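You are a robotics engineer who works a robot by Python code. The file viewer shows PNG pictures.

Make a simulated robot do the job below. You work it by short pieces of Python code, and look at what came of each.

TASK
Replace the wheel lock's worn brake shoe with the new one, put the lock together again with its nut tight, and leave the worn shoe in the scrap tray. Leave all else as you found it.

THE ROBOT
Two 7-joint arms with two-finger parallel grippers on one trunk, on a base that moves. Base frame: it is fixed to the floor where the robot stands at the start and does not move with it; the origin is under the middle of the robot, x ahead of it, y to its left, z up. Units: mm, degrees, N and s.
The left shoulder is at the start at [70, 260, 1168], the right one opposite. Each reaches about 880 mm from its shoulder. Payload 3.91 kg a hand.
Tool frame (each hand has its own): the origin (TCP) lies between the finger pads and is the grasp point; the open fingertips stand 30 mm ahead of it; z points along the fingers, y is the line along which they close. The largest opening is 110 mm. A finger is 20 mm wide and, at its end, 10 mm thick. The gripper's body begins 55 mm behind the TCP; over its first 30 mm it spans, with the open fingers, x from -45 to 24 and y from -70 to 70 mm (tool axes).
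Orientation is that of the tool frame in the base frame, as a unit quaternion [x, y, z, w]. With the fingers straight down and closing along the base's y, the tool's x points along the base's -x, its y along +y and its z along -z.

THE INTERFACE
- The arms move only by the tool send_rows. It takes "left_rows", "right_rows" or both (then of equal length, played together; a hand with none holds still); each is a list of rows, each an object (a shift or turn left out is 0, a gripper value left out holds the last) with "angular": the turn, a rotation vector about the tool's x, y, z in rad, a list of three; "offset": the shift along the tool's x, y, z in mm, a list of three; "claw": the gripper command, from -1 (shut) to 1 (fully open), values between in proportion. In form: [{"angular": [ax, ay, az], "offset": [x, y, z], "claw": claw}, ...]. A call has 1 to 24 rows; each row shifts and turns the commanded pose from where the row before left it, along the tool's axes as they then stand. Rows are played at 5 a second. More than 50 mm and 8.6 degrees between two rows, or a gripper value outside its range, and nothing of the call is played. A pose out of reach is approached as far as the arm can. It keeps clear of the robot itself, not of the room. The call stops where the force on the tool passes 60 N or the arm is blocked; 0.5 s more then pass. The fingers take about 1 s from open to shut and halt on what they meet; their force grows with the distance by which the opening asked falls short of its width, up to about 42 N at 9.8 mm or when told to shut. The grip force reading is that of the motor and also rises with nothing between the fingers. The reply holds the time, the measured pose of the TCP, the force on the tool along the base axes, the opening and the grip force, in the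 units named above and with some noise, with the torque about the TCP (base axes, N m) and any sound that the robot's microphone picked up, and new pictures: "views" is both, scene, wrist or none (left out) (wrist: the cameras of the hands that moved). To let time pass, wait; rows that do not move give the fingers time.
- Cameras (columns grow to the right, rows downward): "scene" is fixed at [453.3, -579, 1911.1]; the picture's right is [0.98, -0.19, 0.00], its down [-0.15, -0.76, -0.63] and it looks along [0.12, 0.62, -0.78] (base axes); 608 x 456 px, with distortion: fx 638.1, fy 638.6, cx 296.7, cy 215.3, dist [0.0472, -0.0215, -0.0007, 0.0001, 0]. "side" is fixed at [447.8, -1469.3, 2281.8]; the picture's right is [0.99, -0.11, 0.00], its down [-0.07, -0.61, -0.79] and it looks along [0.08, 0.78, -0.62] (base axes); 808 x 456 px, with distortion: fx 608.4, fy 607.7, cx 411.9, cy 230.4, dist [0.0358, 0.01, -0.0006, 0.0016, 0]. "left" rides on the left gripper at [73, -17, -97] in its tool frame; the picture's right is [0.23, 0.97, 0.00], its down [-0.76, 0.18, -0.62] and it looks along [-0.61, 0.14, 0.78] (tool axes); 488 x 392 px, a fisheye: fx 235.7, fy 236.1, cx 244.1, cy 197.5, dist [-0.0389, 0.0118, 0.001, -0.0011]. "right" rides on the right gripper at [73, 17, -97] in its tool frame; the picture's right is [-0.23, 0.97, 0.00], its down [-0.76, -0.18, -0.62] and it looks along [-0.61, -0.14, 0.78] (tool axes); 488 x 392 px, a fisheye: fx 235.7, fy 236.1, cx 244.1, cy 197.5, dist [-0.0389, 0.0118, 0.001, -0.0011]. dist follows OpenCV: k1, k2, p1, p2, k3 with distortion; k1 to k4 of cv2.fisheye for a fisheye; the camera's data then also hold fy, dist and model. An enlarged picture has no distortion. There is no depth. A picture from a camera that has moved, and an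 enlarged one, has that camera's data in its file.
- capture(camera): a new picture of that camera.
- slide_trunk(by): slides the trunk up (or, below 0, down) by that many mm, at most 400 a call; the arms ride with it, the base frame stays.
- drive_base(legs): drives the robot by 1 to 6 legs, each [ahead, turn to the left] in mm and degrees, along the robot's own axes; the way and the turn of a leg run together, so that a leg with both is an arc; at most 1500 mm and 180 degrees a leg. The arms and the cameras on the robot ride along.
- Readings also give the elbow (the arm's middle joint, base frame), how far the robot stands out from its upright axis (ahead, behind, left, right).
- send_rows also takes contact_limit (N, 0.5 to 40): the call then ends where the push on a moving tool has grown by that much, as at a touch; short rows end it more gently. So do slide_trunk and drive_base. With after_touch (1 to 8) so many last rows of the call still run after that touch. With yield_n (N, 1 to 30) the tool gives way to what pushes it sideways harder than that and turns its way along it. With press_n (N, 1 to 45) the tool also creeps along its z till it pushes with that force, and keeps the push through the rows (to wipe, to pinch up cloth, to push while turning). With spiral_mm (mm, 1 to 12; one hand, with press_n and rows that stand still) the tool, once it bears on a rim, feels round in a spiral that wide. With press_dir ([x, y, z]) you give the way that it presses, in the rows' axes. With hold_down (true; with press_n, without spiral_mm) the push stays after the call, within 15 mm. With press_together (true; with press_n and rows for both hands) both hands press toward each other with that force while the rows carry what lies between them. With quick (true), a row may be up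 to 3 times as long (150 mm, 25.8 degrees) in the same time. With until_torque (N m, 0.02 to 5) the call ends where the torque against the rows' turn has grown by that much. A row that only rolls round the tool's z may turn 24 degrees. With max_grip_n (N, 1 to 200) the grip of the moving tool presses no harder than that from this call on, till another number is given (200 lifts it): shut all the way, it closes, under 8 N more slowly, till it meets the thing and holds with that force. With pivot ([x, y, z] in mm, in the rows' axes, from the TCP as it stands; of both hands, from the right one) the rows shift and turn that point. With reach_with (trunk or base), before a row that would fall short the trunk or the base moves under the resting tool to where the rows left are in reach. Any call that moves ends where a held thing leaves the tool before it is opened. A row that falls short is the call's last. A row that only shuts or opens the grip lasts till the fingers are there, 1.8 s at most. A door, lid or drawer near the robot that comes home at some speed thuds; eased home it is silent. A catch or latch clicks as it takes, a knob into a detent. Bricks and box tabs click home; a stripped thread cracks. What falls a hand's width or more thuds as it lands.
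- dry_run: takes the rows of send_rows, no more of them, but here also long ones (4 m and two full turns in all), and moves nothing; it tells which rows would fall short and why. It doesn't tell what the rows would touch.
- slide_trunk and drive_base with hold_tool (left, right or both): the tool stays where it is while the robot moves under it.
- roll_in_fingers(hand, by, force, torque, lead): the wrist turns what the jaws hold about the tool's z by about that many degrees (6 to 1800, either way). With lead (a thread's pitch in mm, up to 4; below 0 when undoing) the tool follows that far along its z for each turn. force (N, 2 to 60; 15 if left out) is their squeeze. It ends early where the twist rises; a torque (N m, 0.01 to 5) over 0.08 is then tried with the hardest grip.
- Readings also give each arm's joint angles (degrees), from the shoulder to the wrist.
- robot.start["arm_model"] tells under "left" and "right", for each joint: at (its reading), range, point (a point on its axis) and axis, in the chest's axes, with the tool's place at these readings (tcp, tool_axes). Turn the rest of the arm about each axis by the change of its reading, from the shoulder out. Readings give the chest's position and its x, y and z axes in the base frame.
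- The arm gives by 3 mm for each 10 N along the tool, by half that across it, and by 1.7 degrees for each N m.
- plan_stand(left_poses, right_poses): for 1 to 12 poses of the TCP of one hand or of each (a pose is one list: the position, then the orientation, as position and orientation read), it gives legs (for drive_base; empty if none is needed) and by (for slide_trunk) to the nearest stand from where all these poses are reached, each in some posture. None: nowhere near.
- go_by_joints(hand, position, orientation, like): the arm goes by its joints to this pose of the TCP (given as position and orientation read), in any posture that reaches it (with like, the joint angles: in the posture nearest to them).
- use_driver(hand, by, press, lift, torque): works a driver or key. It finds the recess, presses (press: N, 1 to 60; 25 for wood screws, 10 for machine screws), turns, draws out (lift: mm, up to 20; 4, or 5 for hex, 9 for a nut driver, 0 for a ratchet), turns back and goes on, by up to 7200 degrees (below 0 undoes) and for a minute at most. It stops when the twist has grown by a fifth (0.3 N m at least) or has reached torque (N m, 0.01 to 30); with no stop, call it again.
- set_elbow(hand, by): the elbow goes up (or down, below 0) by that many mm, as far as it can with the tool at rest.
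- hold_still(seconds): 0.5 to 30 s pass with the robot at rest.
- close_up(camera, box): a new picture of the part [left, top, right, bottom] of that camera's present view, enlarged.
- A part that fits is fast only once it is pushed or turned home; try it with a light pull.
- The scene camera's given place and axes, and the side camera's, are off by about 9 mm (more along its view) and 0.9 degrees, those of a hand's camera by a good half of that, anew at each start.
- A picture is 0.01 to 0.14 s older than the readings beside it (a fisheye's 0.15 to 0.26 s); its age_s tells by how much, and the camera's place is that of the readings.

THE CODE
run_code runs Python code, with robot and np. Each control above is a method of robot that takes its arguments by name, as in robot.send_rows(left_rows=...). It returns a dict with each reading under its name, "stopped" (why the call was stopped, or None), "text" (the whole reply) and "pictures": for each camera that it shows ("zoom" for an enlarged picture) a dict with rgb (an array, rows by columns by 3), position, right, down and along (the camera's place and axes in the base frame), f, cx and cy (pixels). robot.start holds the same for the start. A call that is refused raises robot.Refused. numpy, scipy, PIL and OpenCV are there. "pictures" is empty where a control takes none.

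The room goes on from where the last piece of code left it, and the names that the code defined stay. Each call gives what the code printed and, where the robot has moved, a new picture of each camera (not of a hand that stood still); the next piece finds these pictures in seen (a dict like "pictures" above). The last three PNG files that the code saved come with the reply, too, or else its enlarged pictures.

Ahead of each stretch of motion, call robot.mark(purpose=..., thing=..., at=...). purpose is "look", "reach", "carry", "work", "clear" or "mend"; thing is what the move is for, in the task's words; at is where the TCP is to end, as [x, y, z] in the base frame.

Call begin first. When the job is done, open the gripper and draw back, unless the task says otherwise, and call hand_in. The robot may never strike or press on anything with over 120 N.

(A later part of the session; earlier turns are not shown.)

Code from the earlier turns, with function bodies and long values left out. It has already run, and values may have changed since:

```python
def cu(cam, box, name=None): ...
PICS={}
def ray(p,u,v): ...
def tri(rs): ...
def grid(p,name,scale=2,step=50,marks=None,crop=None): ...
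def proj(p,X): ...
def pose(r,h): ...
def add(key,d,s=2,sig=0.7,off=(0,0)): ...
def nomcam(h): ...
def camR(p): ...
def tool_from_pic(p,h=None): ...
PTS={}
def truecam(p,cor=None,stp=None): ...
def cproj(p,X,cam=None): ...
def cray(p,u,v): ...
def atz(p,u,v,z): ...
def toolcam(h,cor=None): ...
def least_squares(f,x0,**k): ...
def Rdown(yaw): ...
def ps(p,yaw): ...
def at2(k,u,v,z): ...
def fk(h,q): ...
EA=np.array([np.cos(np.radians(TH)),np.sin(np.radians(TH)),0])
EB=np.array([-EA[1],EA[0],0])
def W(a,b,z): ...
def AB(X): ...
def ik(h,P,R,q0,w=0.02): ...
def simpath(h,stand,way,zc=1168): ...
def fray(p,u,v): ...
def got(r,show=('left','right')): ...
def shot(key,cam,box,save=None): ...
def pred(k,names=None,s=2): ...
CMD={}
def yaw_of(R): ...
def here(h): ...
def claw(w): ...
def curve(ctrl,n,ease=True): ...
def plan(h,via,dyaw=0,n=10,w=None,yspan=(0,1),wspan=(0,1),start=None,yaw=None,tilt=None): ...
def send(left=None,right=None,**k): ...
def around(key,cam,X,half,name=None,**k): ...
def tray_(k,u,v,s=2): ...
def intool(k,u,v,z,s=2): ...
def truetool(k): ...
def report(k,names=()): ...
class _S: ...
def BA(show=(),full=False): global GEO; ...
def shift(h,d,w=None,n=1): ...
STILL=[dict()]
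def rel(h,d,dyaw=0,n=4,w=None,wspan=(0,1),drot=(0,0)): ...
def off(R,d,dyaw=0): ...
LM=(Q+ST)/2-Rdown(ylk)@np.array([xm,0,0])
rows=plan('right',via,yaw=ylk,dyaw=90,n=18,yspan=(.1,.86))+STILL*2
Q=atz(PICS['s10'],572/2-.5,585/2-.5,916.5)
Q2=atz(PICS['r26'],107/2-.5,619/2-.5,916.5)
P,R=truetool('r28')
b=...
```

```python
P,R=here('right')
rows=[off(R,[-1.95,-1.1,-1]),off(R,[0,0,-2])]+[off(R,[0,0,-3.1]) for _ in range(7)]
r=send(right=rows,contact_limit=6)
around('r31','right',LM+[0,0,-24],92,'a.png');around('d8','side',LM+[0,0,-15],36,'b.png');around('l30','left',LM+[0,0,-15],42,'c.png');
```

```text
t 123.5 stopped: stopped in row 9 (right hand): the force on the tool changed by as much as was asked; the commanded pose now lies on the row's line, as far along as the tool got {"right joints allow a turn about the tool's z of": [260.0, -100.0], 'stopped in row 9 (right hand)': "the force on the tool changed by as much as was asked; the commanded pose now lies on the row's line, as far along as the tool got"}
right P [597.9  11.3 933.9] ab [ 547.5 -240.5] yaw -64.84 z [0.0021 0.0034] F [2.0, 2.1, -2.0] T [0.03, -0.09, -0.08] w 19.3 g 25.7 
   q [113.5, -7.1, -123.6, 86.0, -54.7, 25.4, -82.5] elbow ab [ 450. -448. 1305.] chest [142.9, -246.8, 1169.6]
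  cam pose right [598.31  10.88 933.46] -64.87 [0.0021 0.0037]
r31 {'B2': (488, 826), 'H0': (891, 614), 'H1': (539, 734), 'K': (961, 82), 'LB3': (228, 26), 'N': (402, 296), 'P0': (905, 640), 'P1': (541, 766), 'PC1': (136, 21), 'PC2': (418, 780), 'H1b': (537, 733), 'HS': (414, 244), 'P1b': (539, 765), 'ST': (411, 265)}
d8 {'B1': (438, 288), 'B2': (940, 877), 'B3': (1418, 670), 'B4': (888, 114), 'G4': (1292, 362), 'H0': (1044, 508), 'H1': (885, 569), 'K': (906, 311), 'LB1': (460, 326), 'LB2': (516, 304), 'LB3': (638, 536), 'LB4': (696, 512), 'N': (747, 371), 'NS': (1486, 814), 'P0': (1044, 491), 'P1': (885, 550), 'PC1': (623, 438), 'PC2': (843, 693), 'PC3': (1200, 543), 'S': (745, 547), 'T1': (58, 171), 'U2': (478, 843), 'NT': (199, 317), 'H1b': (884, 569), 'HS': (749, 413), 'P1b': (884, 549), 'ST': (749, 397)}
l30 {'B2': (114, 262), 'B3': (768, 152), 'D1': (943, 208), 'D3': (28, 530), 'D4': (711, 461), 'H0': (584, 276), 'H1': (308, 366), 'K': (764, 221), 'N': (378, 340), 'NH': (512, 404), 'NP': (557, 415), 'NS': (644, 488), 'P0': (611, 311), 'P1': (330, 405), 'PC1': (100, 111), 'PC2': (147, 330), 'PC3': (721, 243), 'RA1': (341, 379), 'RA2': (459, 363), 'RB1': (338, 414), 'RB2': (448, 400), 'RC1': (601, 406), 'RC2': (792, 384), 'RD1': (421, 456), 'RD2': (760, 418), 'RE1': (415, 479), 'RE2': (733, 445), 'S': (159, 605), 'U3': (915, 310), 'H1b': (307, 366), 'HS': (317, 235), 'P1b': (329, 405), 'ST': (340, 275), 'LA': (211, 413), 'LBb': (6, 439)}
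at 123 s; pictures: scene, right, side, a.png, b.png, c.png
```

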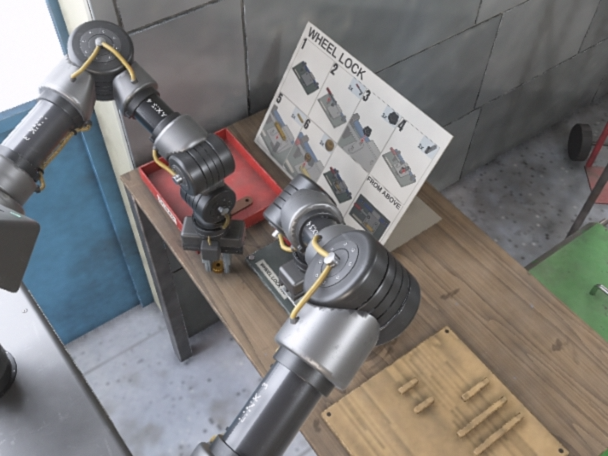

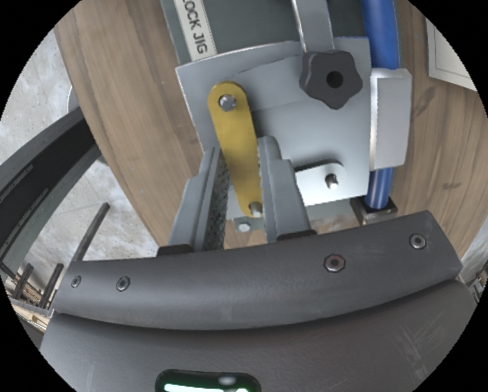

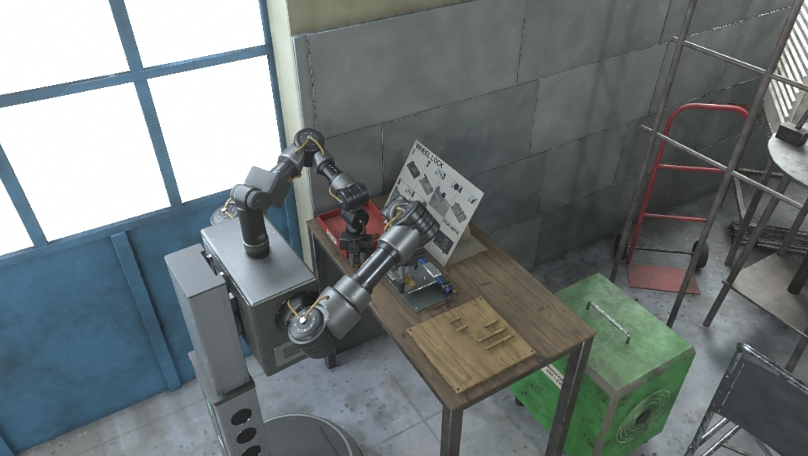

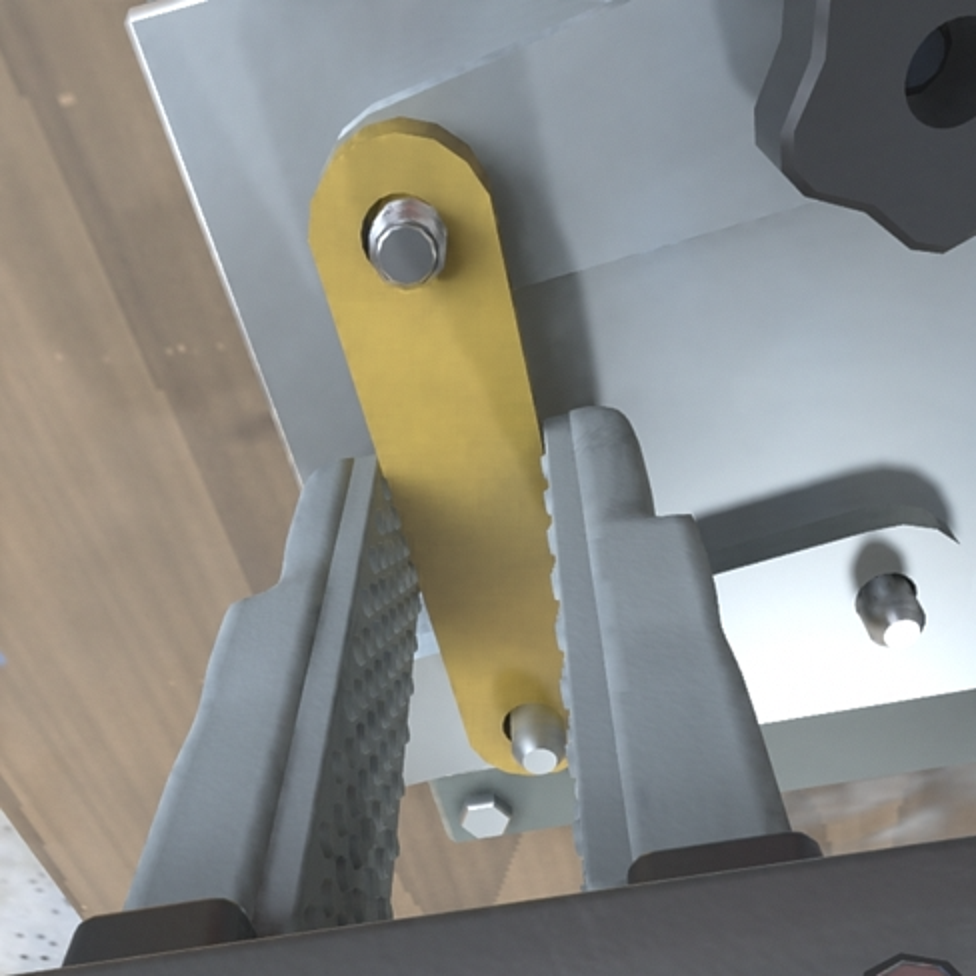

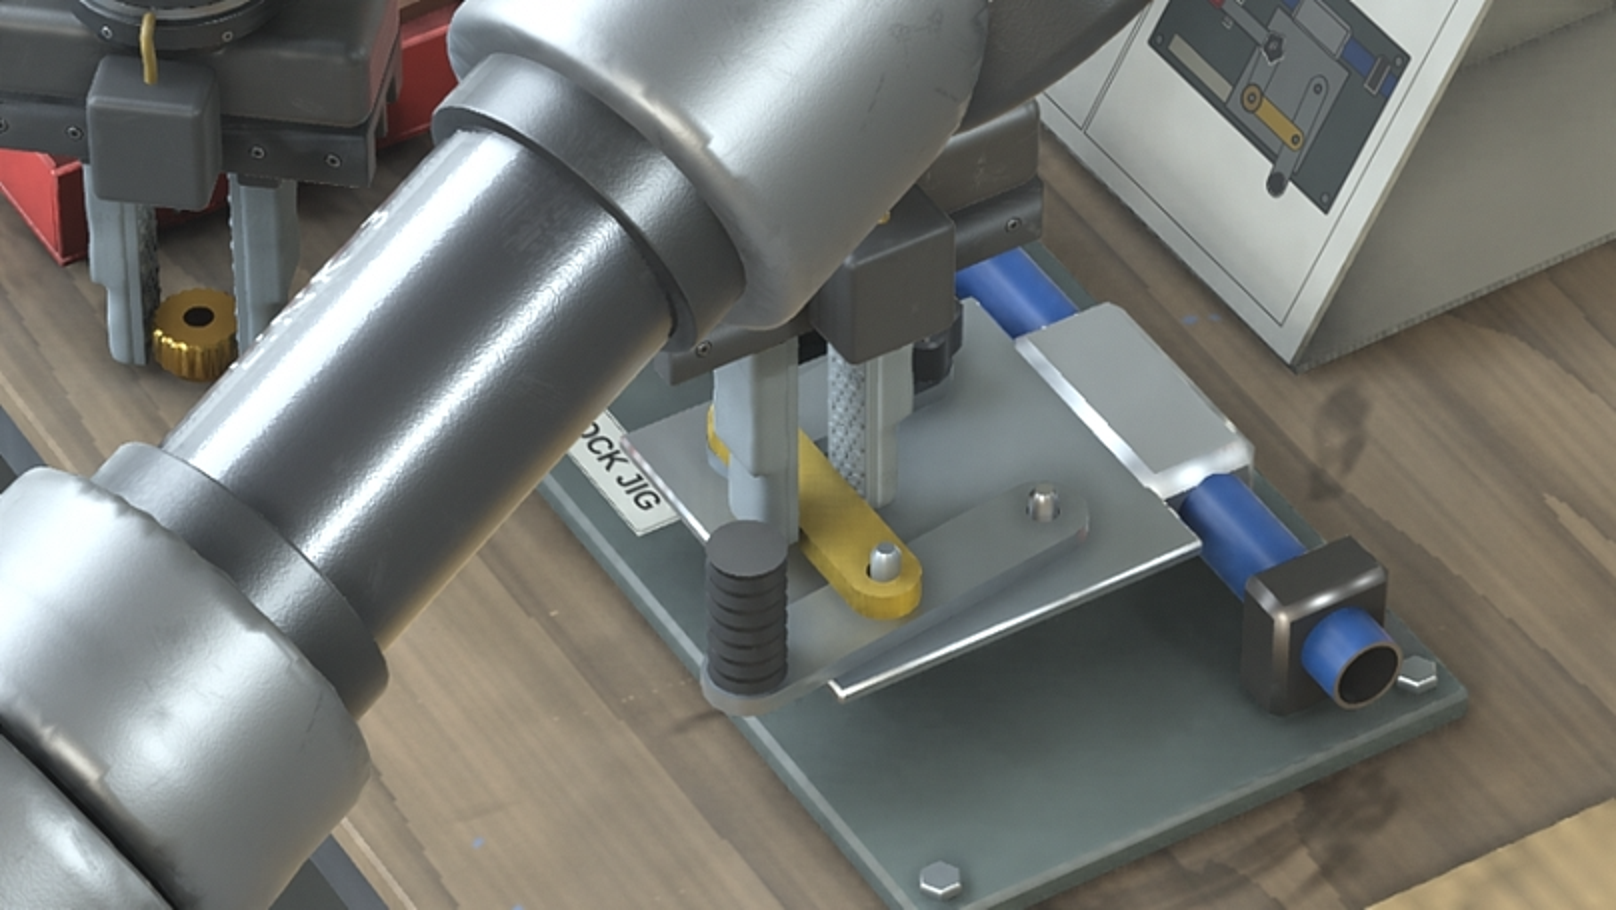

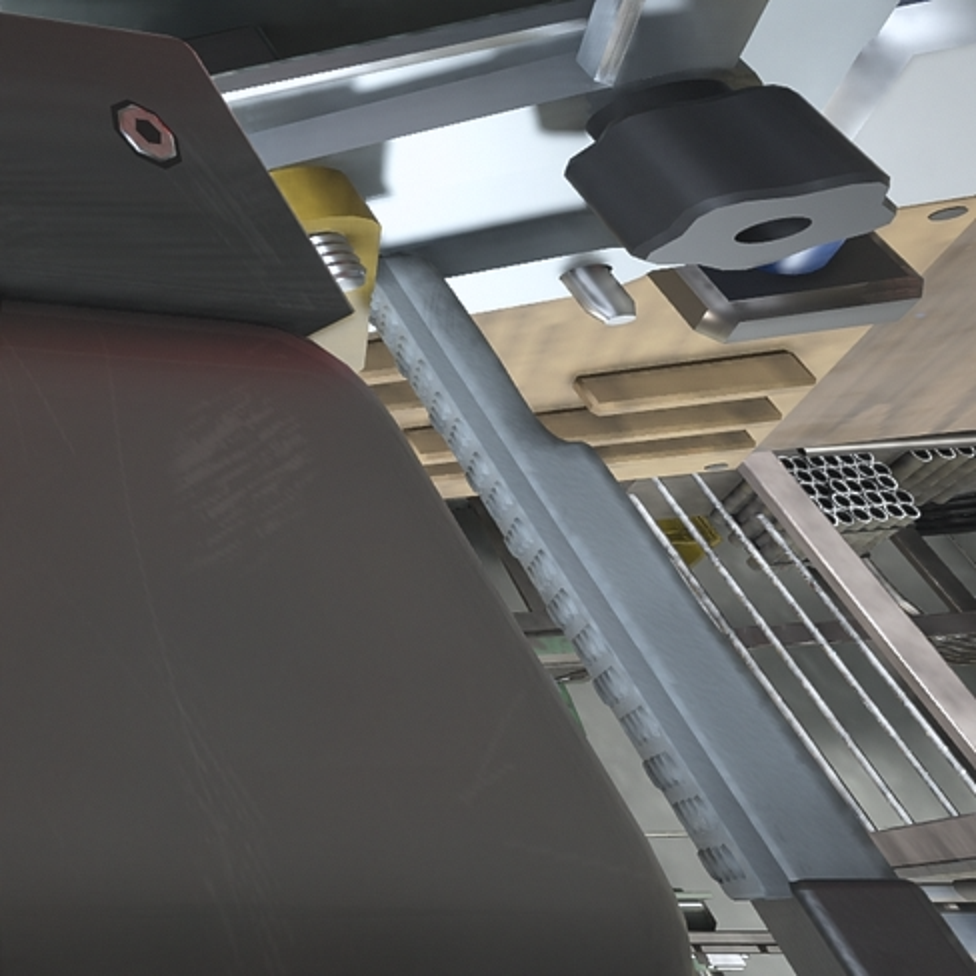

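```python
ST=PTS['ST'].copy()
robot.mark(purpose='carry',thing="the wheel lock's nut",at=[float(ST[0]),float(ST[1]),950.])
P,R=here('right'); CMD['right'][2]=38
via=[P+[0,0,45],P+[0,0,75]-25*EB,W(480,-550,1020)]
rrows=[dict(claw=claw(38))]*2+plan('right',via,n=13)
print(np.array([AB(x) for x in curve([P]+via,13)[0]]).round().tolist())
P,R=here('left'); via=[P+[0,0,110],ST+[0,0,100],ST+[0,0,39]]
lrows=STILL*7+plan('left',via,yaw=-60,dyaw=45,n=15,yspan=(.1,.85))+STILL*2
rrows+=STILL*(len(lrows)-len(rrows))
print(np.array([AB(x) for x in curve([P]+via,15)[0]]).round().tolist())
d=robot.dry_run(left_rows=lrows,right_rows=rrows)['text'];print(d)
if d.startswith('every'): r=send(left=lrows,right=rrows)
around('l31','left',ST+20*EA,110,'a.png');around('d9','side',LM+[0,0,-15],36,'b.png')
a=shot('s11','scene',[265,245,370,329]); grid(a,'c.png',step=0); pred('s11')
```

```text
right max step 36.8 0.0
[[548.0, -241.0, 949.0], [548.0, -244.0, 970.0], [548.0, -255.0, 995.0], [542.0, -285.0, 1002.0], [534.0, -318.0, 1006.0], [526.0, -353.0, 1009.0], [518.0, -389.0, 1012.0], [510.0, -424.0, 1014.0], [502.0, -457.0, 1016.0], [495.0, -488.0, 1017.0], [489.0, -514.0, 1018.0], [483.0, -535.0, 1019.0], [480.0, -550.0, 1020.0]]
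left max step 24.7 4.5
[[462.0, -53.0, 895.0], [462.0, -53.0, 909.0], [464.0, -56.0, 926.0], [466.0, -60.0, 945.0], [471.0, -68.0, 965.0], [478.0, -81.0, 983.0], [488.0, -99.0, 996.0], [500.0, -120.0, 1004.0], [512.0, -141.0, 1007.0], [523.0, -161.0, 1006.0], [534.0, -180.0, 1002.0], [542.0, -195.0, 992.0], [547.0, -203.0, 978.0], [548.0, -206.0, 964.0], [549.0, -207.0, 955.0]]
every row is in reach
t 129.0 stopped: None {'left_mean force': [0.31, 0.09, -0.8], 'right_mean force': [0.32, -0.12, 0.16], "left joints allow a turn about the tool's z of": [270.0, -80.0], "right joints allow a turn about the tool's z of": [270.0, -70.0]}
left P [583.3  42.7 953.5] ab [ 547.4 -205.9] yaw -60.1 z [-0.0017  0.001 ] F [-0.4, -0.4, -0.8] T [0.0, 0.0, -0.01] w 25.1 g 27.7 
   q [109.6, 3.8, -112.3, 90.6, -68.9, 19.4, 88.0] elbow ab [ 440.   -1. 1284.] chest [141.4, -247.1, 1169.1]
right P [ 669.1 -296.3 1021.7] ab [ 483.1 -549.6] yaw -64.33 z [ 0.0013 -0.0055] F [0.3, -0.4, -0.2] T [0.03, 0.0, 0.05] w 38.3 g 0.0 
   q [132.3, 39.3, -127.6, 124.5, -65.7, 21.4, -98.2] elbow ab [ 364. -747. 1361.] chest [141.4, -247.1, 1169.1]
  cam pose left [584.3   42.95 952.61] -60.11 [-0.0024  0.0013]
  cam pose right [ 668.45 -296.63 1021.84] -64.3 [ 0.0032 -0.0053]
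l31 {'B2': (171, 739), 'B3': (572, 827), 'D1': (611, 941), 'G4': (893, 592), 'H0': (467, 737), 'H1': (268, 726), 'K': (610, 566), 'LB3': (286, 280), 'LB4': (362, 306), 'N': (350, 533), 'P0': (468, 755), 'P1': (265, 747), 'PC1': (269, 305), 'PC2': (168, 712), 'PC3': (535, 794), 'RA1': (258, 953), 'RA2': (332, 965), 'S': (36, 811), 'H1b': (267, 725), 'HS': (354, 490), 'P1b': (264, 746), 'ST': (352, 507), 'LA': (157, 968)}
d9 {'B1': (438, 288), 'B2': (940, 877), 'B3': (1418, 670), 'B4': (888, 114), 'G4': (1292, 362), 'H0': (1044, 508), 'H1': (885, 569), 'K': (906, 311), 'LB1': (460, 326), 'LB2': (516, 304), 'LB3': (638, 536), 'LB4': (696, 512), 'N': (747, 371), 'NS': (1486, 814), 'P0': (1044, 491), 'P1': (885, 550), 'PC1': (623, 438), 'PC2': (843, 693), 'PC3': (1200, 543), 'S': (745, 547), 'T1': (58, 171), 'U2': (478, 843), 'NT': (199, 317), 'H1b': (884, 569), 'HS': (749, 413), 'P1b': (884, 549), 'ST': (749, 397)}
s11 {'G4': (1209, 189), 'H0': (903, 593), 'H1': (674, 749), 'K': (658, 253), 'LB2': (18, 151), 'LB3': (247, 586), 'LB4': (332, 535), 'N': (426, 401), 'P0': (906, 574), 'P1': (676, 727), 'PC1': (223, 471), 'PC3': (1147, 627), 'S': (473, 808), 'H1b': (672, 748), 'HS': (426, 449), 'P1b': (674, 726), 'ST': (427, 430)}
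at 129 s; pictures: scene, right, left, side, a.png, b.png, c.png
```

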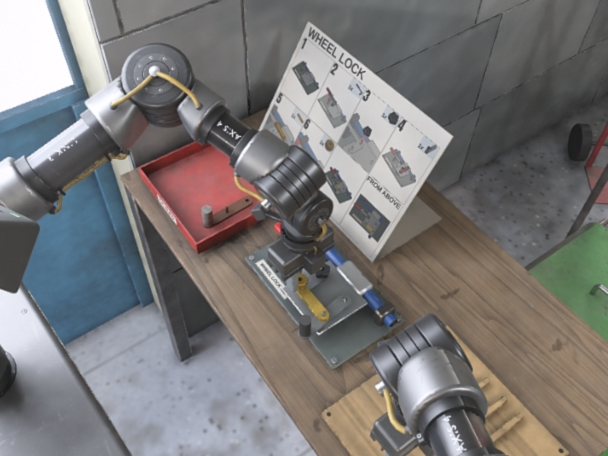

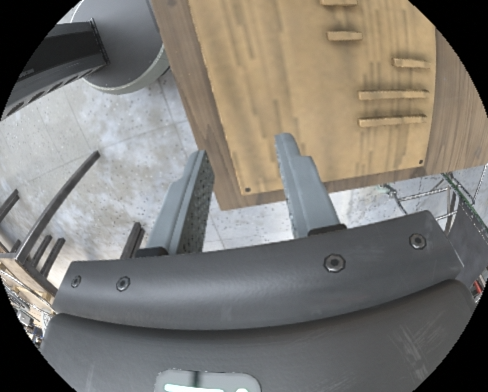

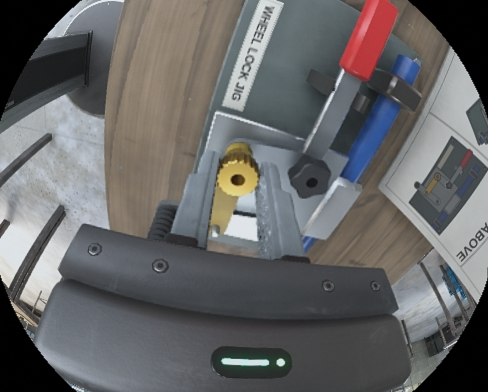

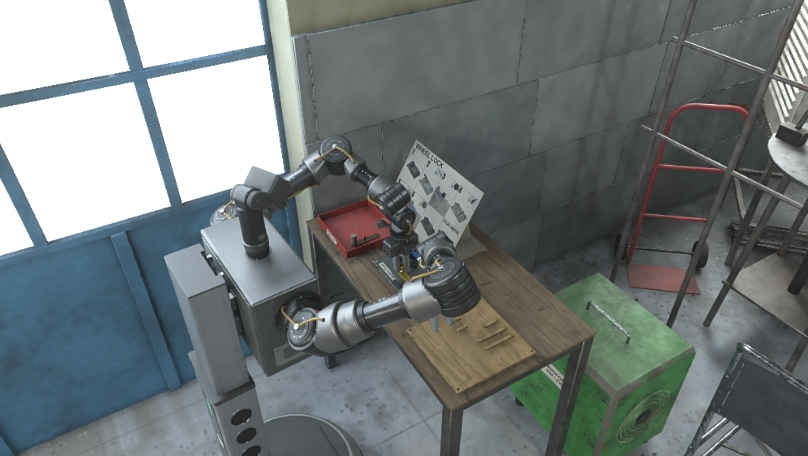

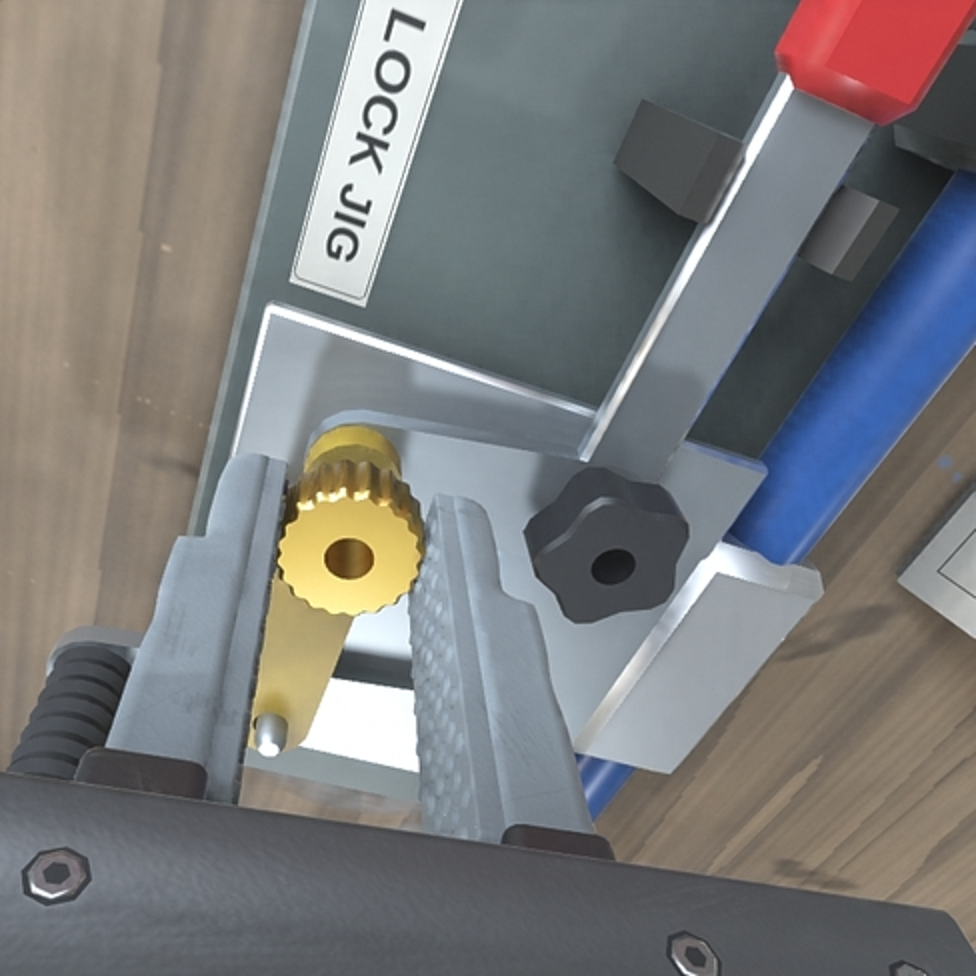

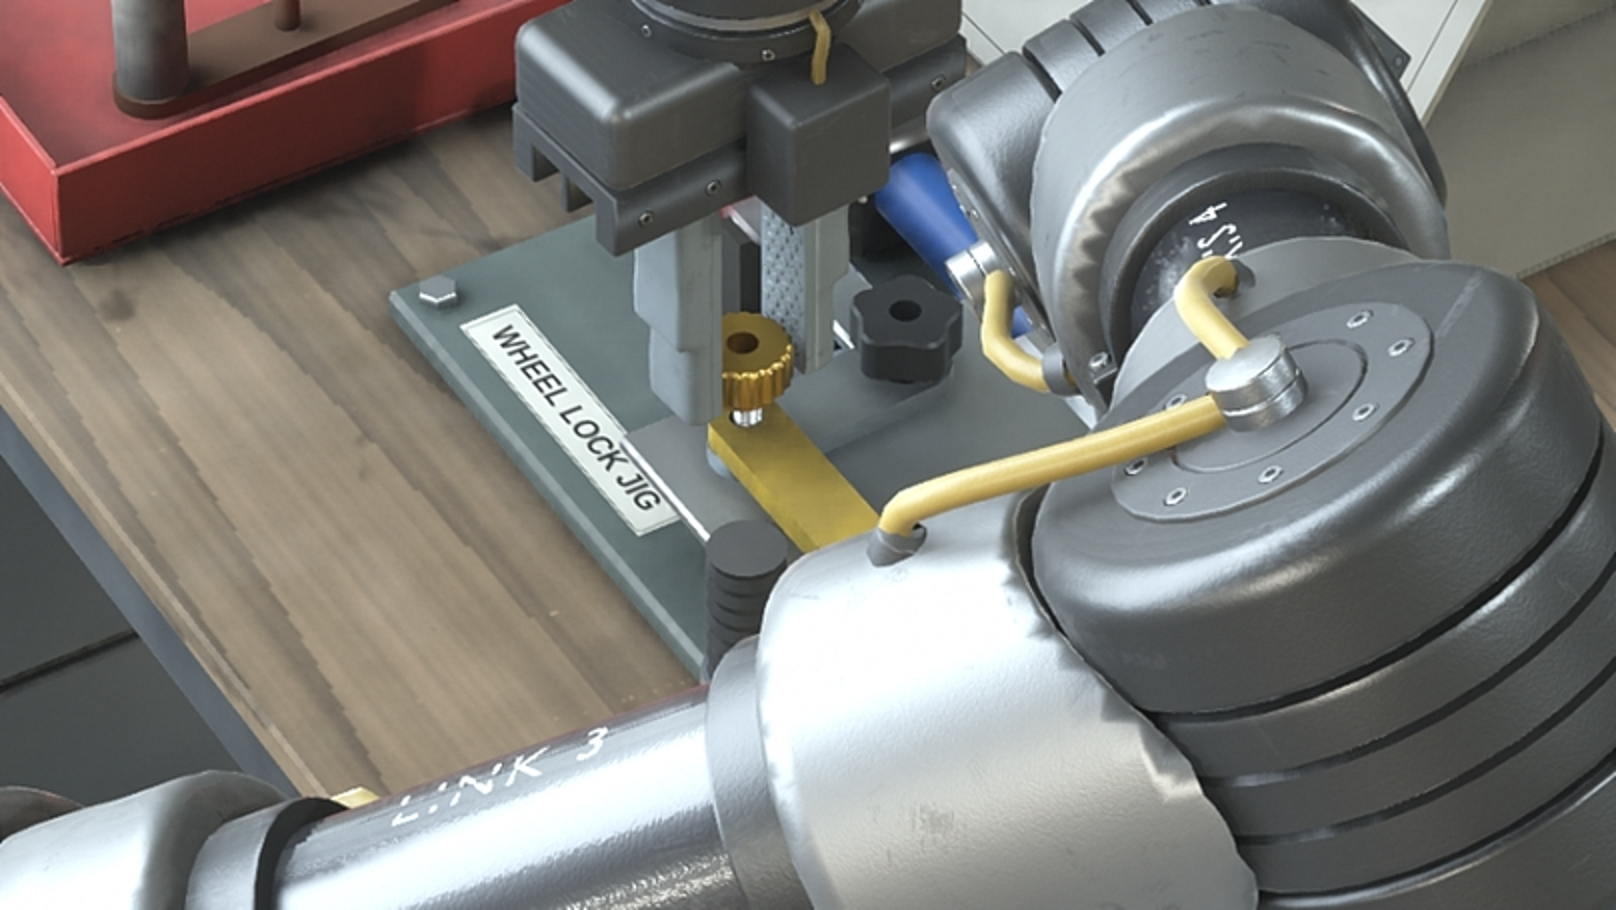

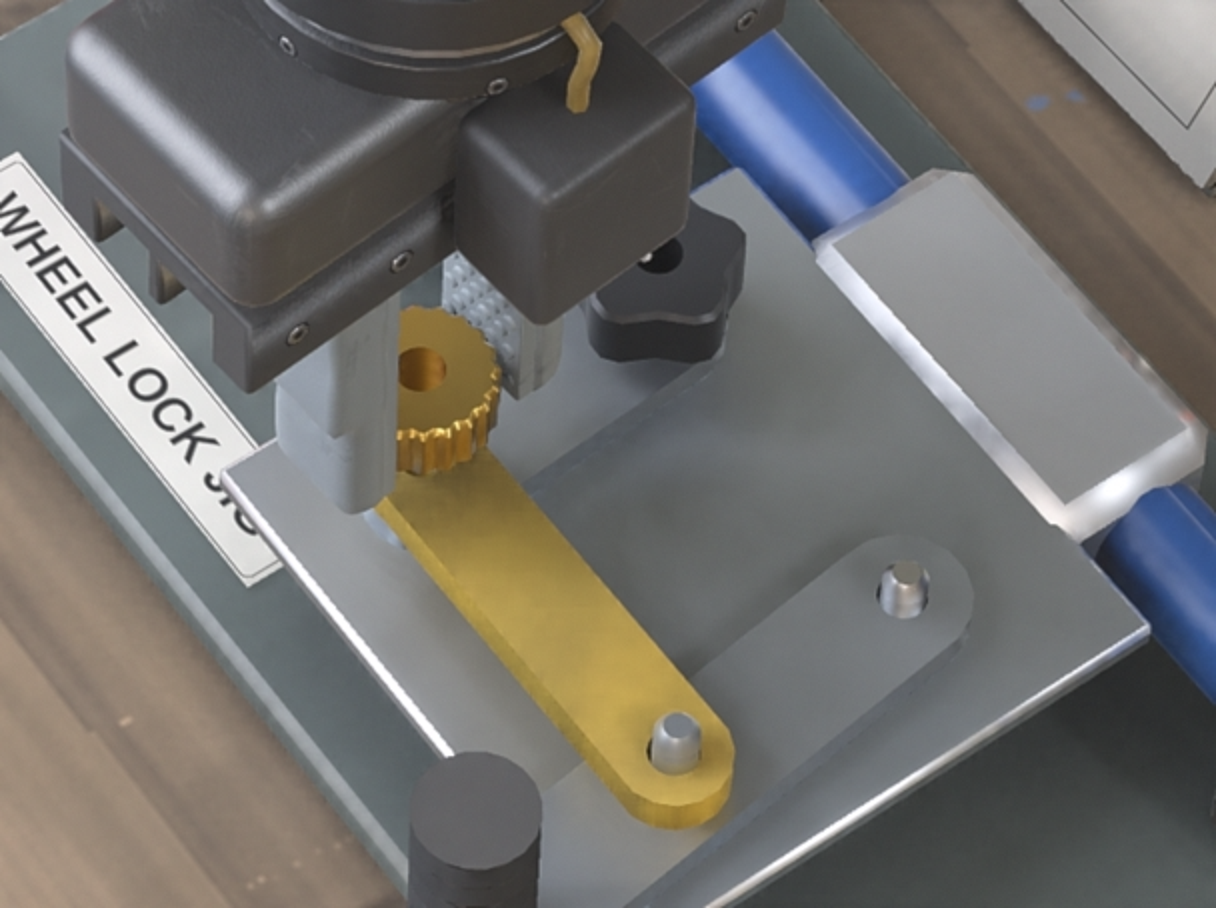

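```python
add('l31',dict(K=(612.5,566),LB3=(289,281),LB4=(365,307),NA=(349,558)))
add('d9',dict(NA=(742.5,343))); add('s11',dict(NA=(421,368.5)))
PTS['NA']=ST+[0,0,19]
BA(['ST','NA','N'])
report('l31',['ST','NA'])
```

```text
left [ 3.4 -2.8 -4.7] [-0.13  0.16 -0.12] sd [0.2 0.4 0.6] [0.09 0.08 0.06]
right [ 1.   2.7 10.5] [-0.3  -0.11 -0.28] sd [0.2 0.4 0.5] [0.08 0.07 0.06]
geo [ 9.8  55.93 29.94] cost 93.0 752
ST [584.8  42.5 915.7] [0.3 0.2 0.6]
NA [583.5  42.8 934.5] [0.3 0.3 0.7]
N [584.6  42.4 925. ] [0.3 0.3 0.7]
('left', 0) [0.48 0.11 0.05] [-0.01 -0.05  0.04]
('left', 1) [-0.14  0.73  0.13] [-0.01 -0.11  0.02]
('left', 2) [ 1.24  0.08 -0.08] [-0.15 -0.01 -0.09]
('left', 3) [-0.26 -0.66  2.26] [-0.16 -0.08 -0.03]
('left', 4) [ 0.02 -0.52 -1.35] [-0.04 -0.    0.  ]
('left', 6) [ 0.49 -0.16  0.39] [-0.03 -0.06 -0.01]
('left', 7) [ 0.29 -0.19  0.16] [-0.03 -0.02 -0.02]
('left', 10) [-0.97  1.04  0.53] [0.08 0.07 0.7 ]
('left', 14) [0.59 0.91 0.18] [ 0.04 -0.03 -0.03]
('left', 18) [ 0.44 -0.1  -0.64] [ 0.01 -0.01 -0.01]
('left', 24) [-0.46 -0.18  0.18] [-0.01  0.03 -0.01]
('right', 0) [-0.29 -0.26 -0.19] [-0.09  0.01  0.04]
('right', 1) [-0.02  0.4  -0.57] [ 0.08  0.09 -0.05]
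('right', 10) [-1.24 -0.13  1.52] [-0.14  0.11  0.44]
('right', 11) [ 0.73  0.15 -0.86] [-0.04 -0.02 -0.09]
('right', 13) [ 0.22 -0.25 -0.5 ] [-0.01 -0.03  0.03]
('right', 14) [-0.13 -0.06 -0.11] [-0.04  0.04  0.01]
('right', 15) [-0.05 -0.1   0.79] [ 0.03 -0.01  0.01]
('right', 16) [-1.11 -0.12 -0.49] [-0.03  0.05  0.05]
('right', 18) [0.99 0.25 0.72] [ 0.03 -0.04 -0.04]
('right', 19) [ 0.09 -0.33 -0.54] [-0.04 -0.03 -0.11]
('right', 22) [-0.2  -0.9   0.73] [-0.04  0.03 -0.06]
true tool [583.77  42.74 952.76] -60.12 [-0.003   0.0011] minus read [-0.54 -0.21  0.16]
   ST in tool [-0.82  0.9  37.07] base diff [  1.08  -0.22 -37.07]
   NA in tool [ 0.14 -0.13 18.28] base diff [ -0.24   0.08 -18.28]
at 129 s; pictures: none, as the robot has not moved
```

```python
P,R=here('left')
rows=[off(R,[1.05,-.25,-1])]+[off(R,[0,0,-1.5]) for _ in range(5)]
r=send(left=rows,contact_limit=5)
def look3(i):
    around('l%d'%i,'left',ST+20*EA,110,None); grid(PICS['l%d'%i],'a.png',step=0); pred('l%d'%i,['K','LB3','LB4','LB1','LB2','P0','B1','B2','U1','U2','N'])
    around('d%d'%i,'side',LM+[0,0,-15],36); grid(PICS['d%d'%i],'b.png',step=0,scale=4,crop=(270,110,540,330))
    a=shot('s%d'%i,'scene',[265,245,370,329]); grid(a,'c.png',step=0)
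look3(40)
```

```text
t 130.7 stopped: stopped in row 6 (left hand): the force on the tool changed by as much as was asked; the commanded pose now lies on the row's line, as far along as the tool got {"left joints allow a turn about the tool's z of": [270.0, -90.0], 'stopped in row 6 (left hand)': "the force on the tool changed by as much as was asked; the commanded pose now lies on the row's line, as far along as the tool got"}
left P [585.2  41.5 948.3] ab [ 548.6 -207.8] yaw -60.1 z [-0.0027 -0.0007] F [-1.2, 0.4, 0.6] T [-0.02, 0.03, 0.0] w 25.0 g 27.1 
   q [109.0, 3.6, -112.6, 90.1, -68.8, 19.0, 87.8] elbow ab [ 442.   -3. 1283.] chest [141.3, -247.0, 1169.1]
  cam pose left [584.3   42.8  947.44] -60.09 [-0.0025  0.0006]
l40 {'K': (614, 559), 'LB3': (279, 263), 'LB4': (358, 289), 'P0': (466, 751), 'B2': (162, 730), 'N': (345, 527)}
at 131 s; pictures: scene, left, side, a.png, b.png, c.png
```

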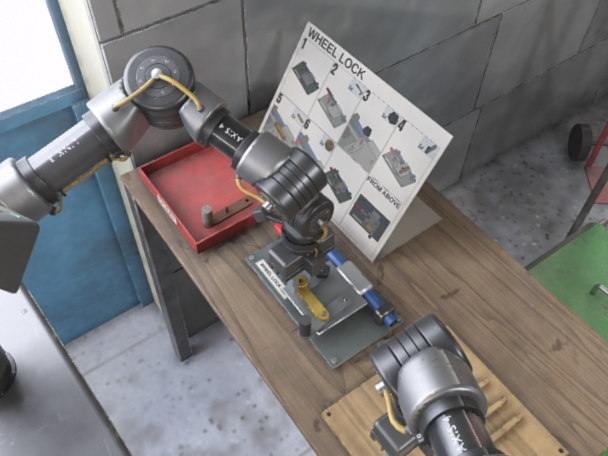

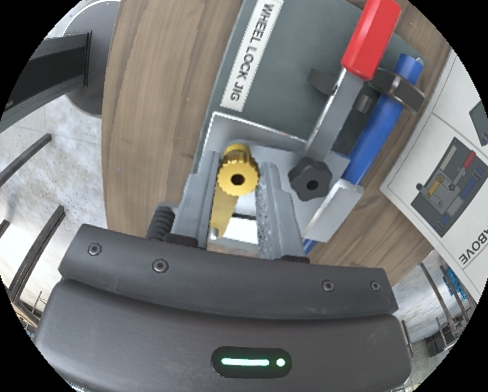

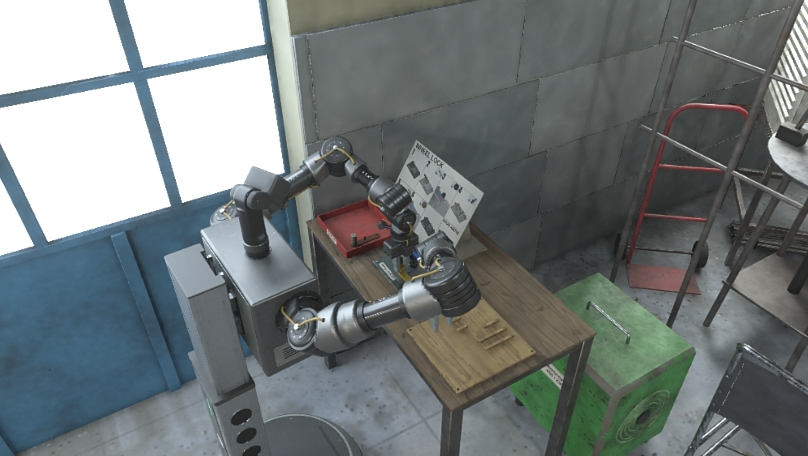

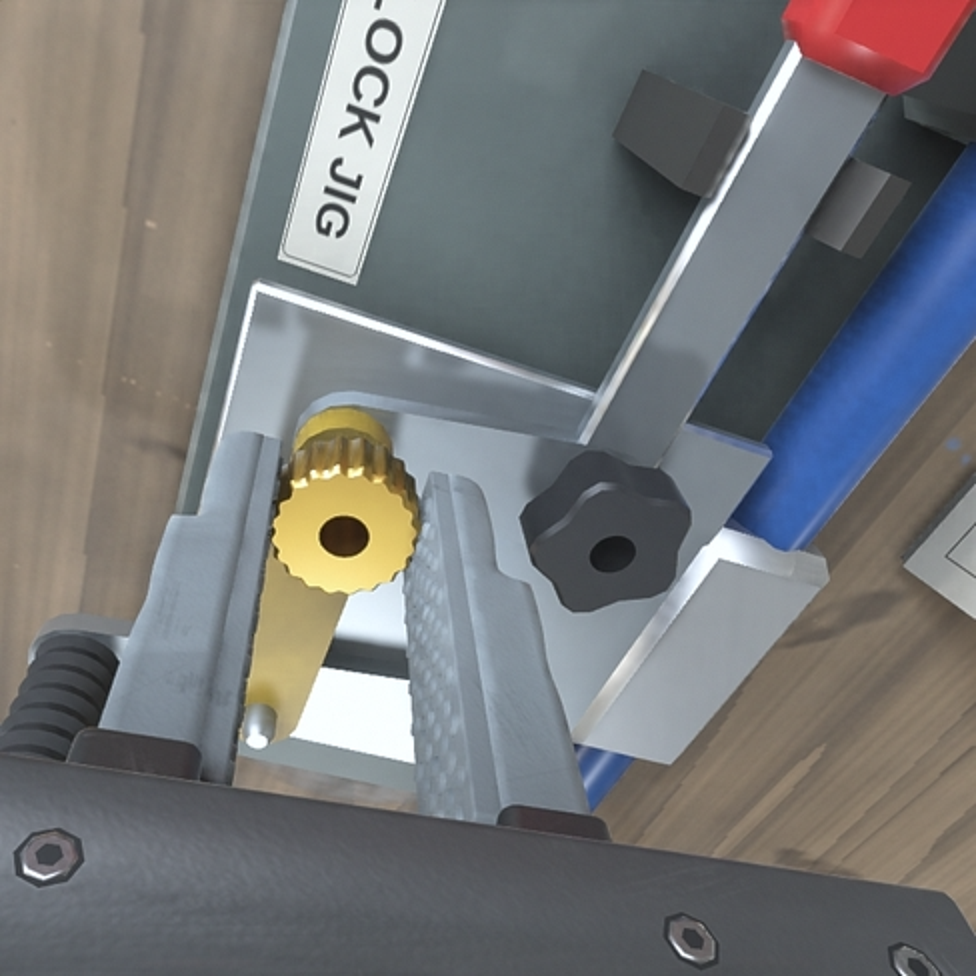

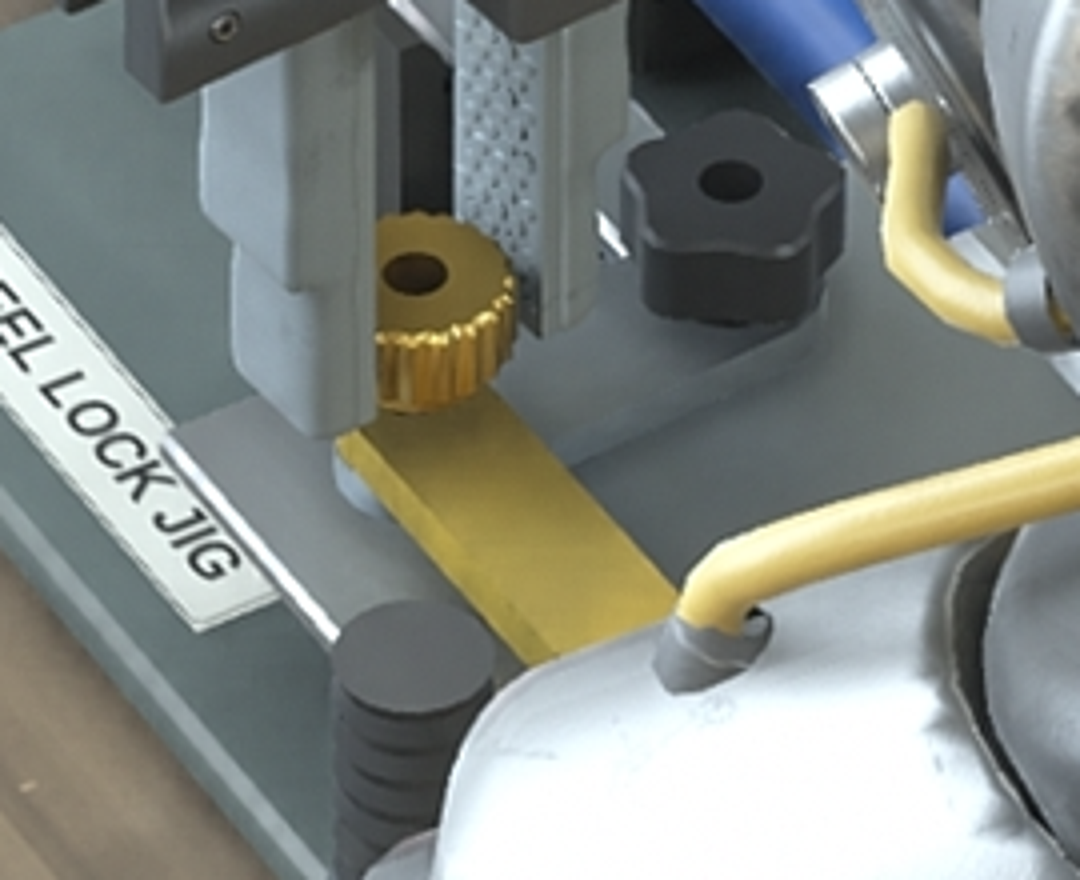

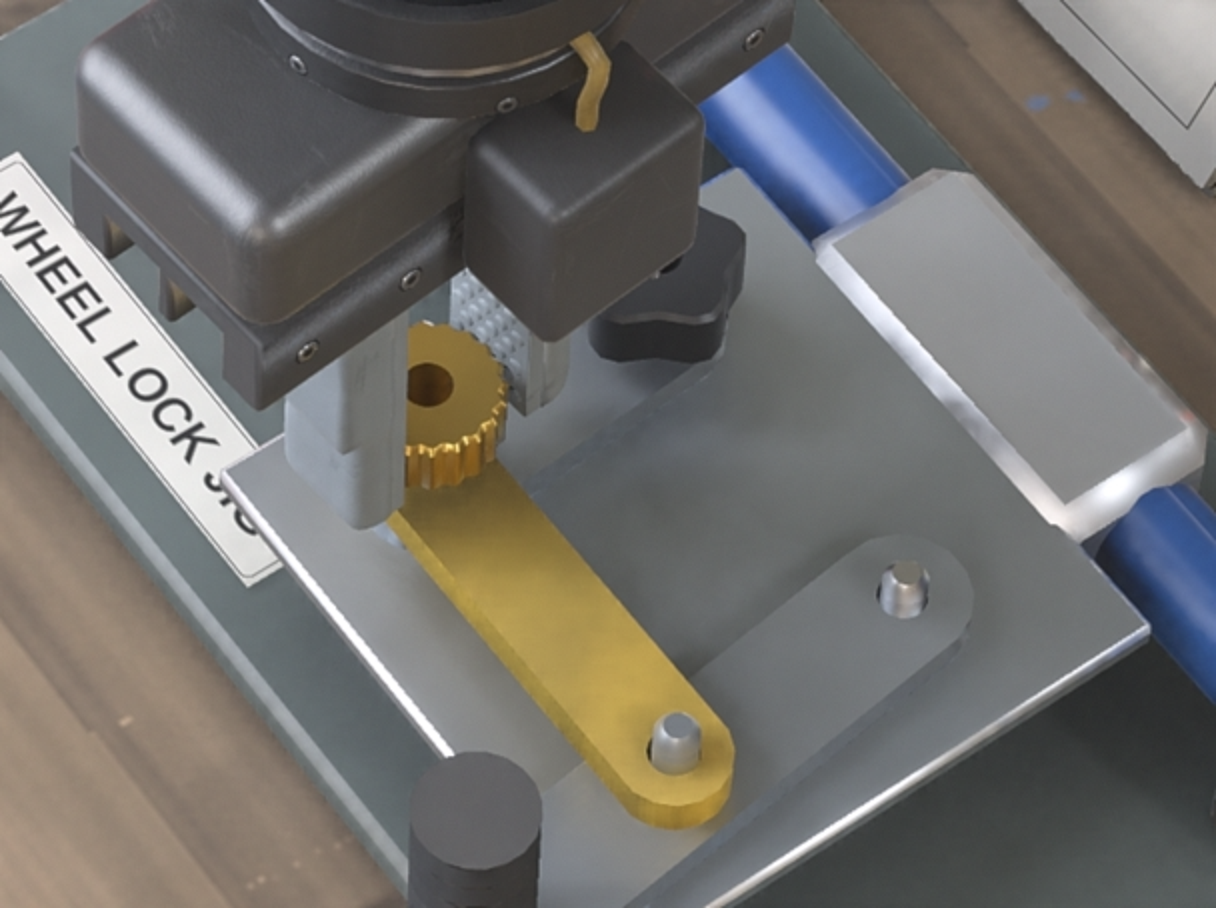

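```python
robot.mark(purpose='work',thing="the wheel lock's nut",at=[float(ST[0]),float(ST[1]),943.])
r=send(left=[dict(angular=[0,0,float(np.radians(20))]) for _ in range(4)],press_n=4)
if not r['stopped']:
    r=got(robot.roll_in_fingers(hand='left',by=1800,force=20,torque=0.8,lead=1.25),['left']); print(r['text'][-300:])
P,R=here('left'); print(P,R[:2,2],yaw_of(R))
look3(41)
```

```text
t 132.0 stopped: None {"left joints allow a turn about the tool's z of": [190.0, -170.0]}
left P [585.2  41.4 948. ] ab [ 548.6 -207.9] yaw -140.23 z [-0.0014  0.0038] F [-2.9, 1.6, 3.4] T [-0.04, 0.03, 0.03] w 25.0 g 27.4 
   q [114.1, 1.2, -121.6, 91.8, -58.5, 23.3, 11.6] elbow ab [ 431.  -18. 1309.] chest [141.6, -247.6, 1167.2]
  cam pose left [584.2   41.3  947.08] -140.18 [-0.0029  0.0042]
t 199.5 stopped: it turns too hard, or the strokes slip, at about 0.51 N m {'left_mean force': [0.32, 0.25, 0.33], 'right_mean force': [0.02, -0.06, -0.04], 'fingers rolled': 1453.0, 'strokes': 11}
left P [585.1  42.7 941.9] ab [ 549.1 -206.7] yaw 174.16 z [-0.004   0.0002] F [-0.8, -0.1, -0.3] T [0.02, -0.01, 0.0] w 40.1 g 0.1 
   q [101.3, 5.3, -100.5, 87.4, -81.2, 11.8, -42.2] elbow ab [ 451.    8. 1238.] chest [142.0, -247.5, 1167.2]
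bot x, y, heading: [142.0, -247.6, 28.7]
stands out: [623.0, 284.0, 331.0, 561.0]
chest position: [142.0, -247.5, 1167.2]
chest axes: [[0.8795, 0.4758, 0.0], [-0.4758, 0.8795, 0.0], [0.0, 0.0, 1.0]]
fingers rolled: 1453.0
strokes: 11
stopped: it turns too hard, or the strokes slip, at about 0.51 N m
[584.07773961  42.50165992 942.6834564 ] [-0.00254523  0.00063988] 174.20632995053032
l41 {'K': (426, 417), 'LB3': (525, 652), 'LB4': (501, 595), 'LB1': (214, 738), 'LB2': (176, 691), 'P0': (877, 247), 'B1': (167, 753), 'U1': (893, 786), 'U2': (810, 798), 'N': (564, 702)}
at 200 s; pictures: scene, left, side, a.png, b.png, c.png
```

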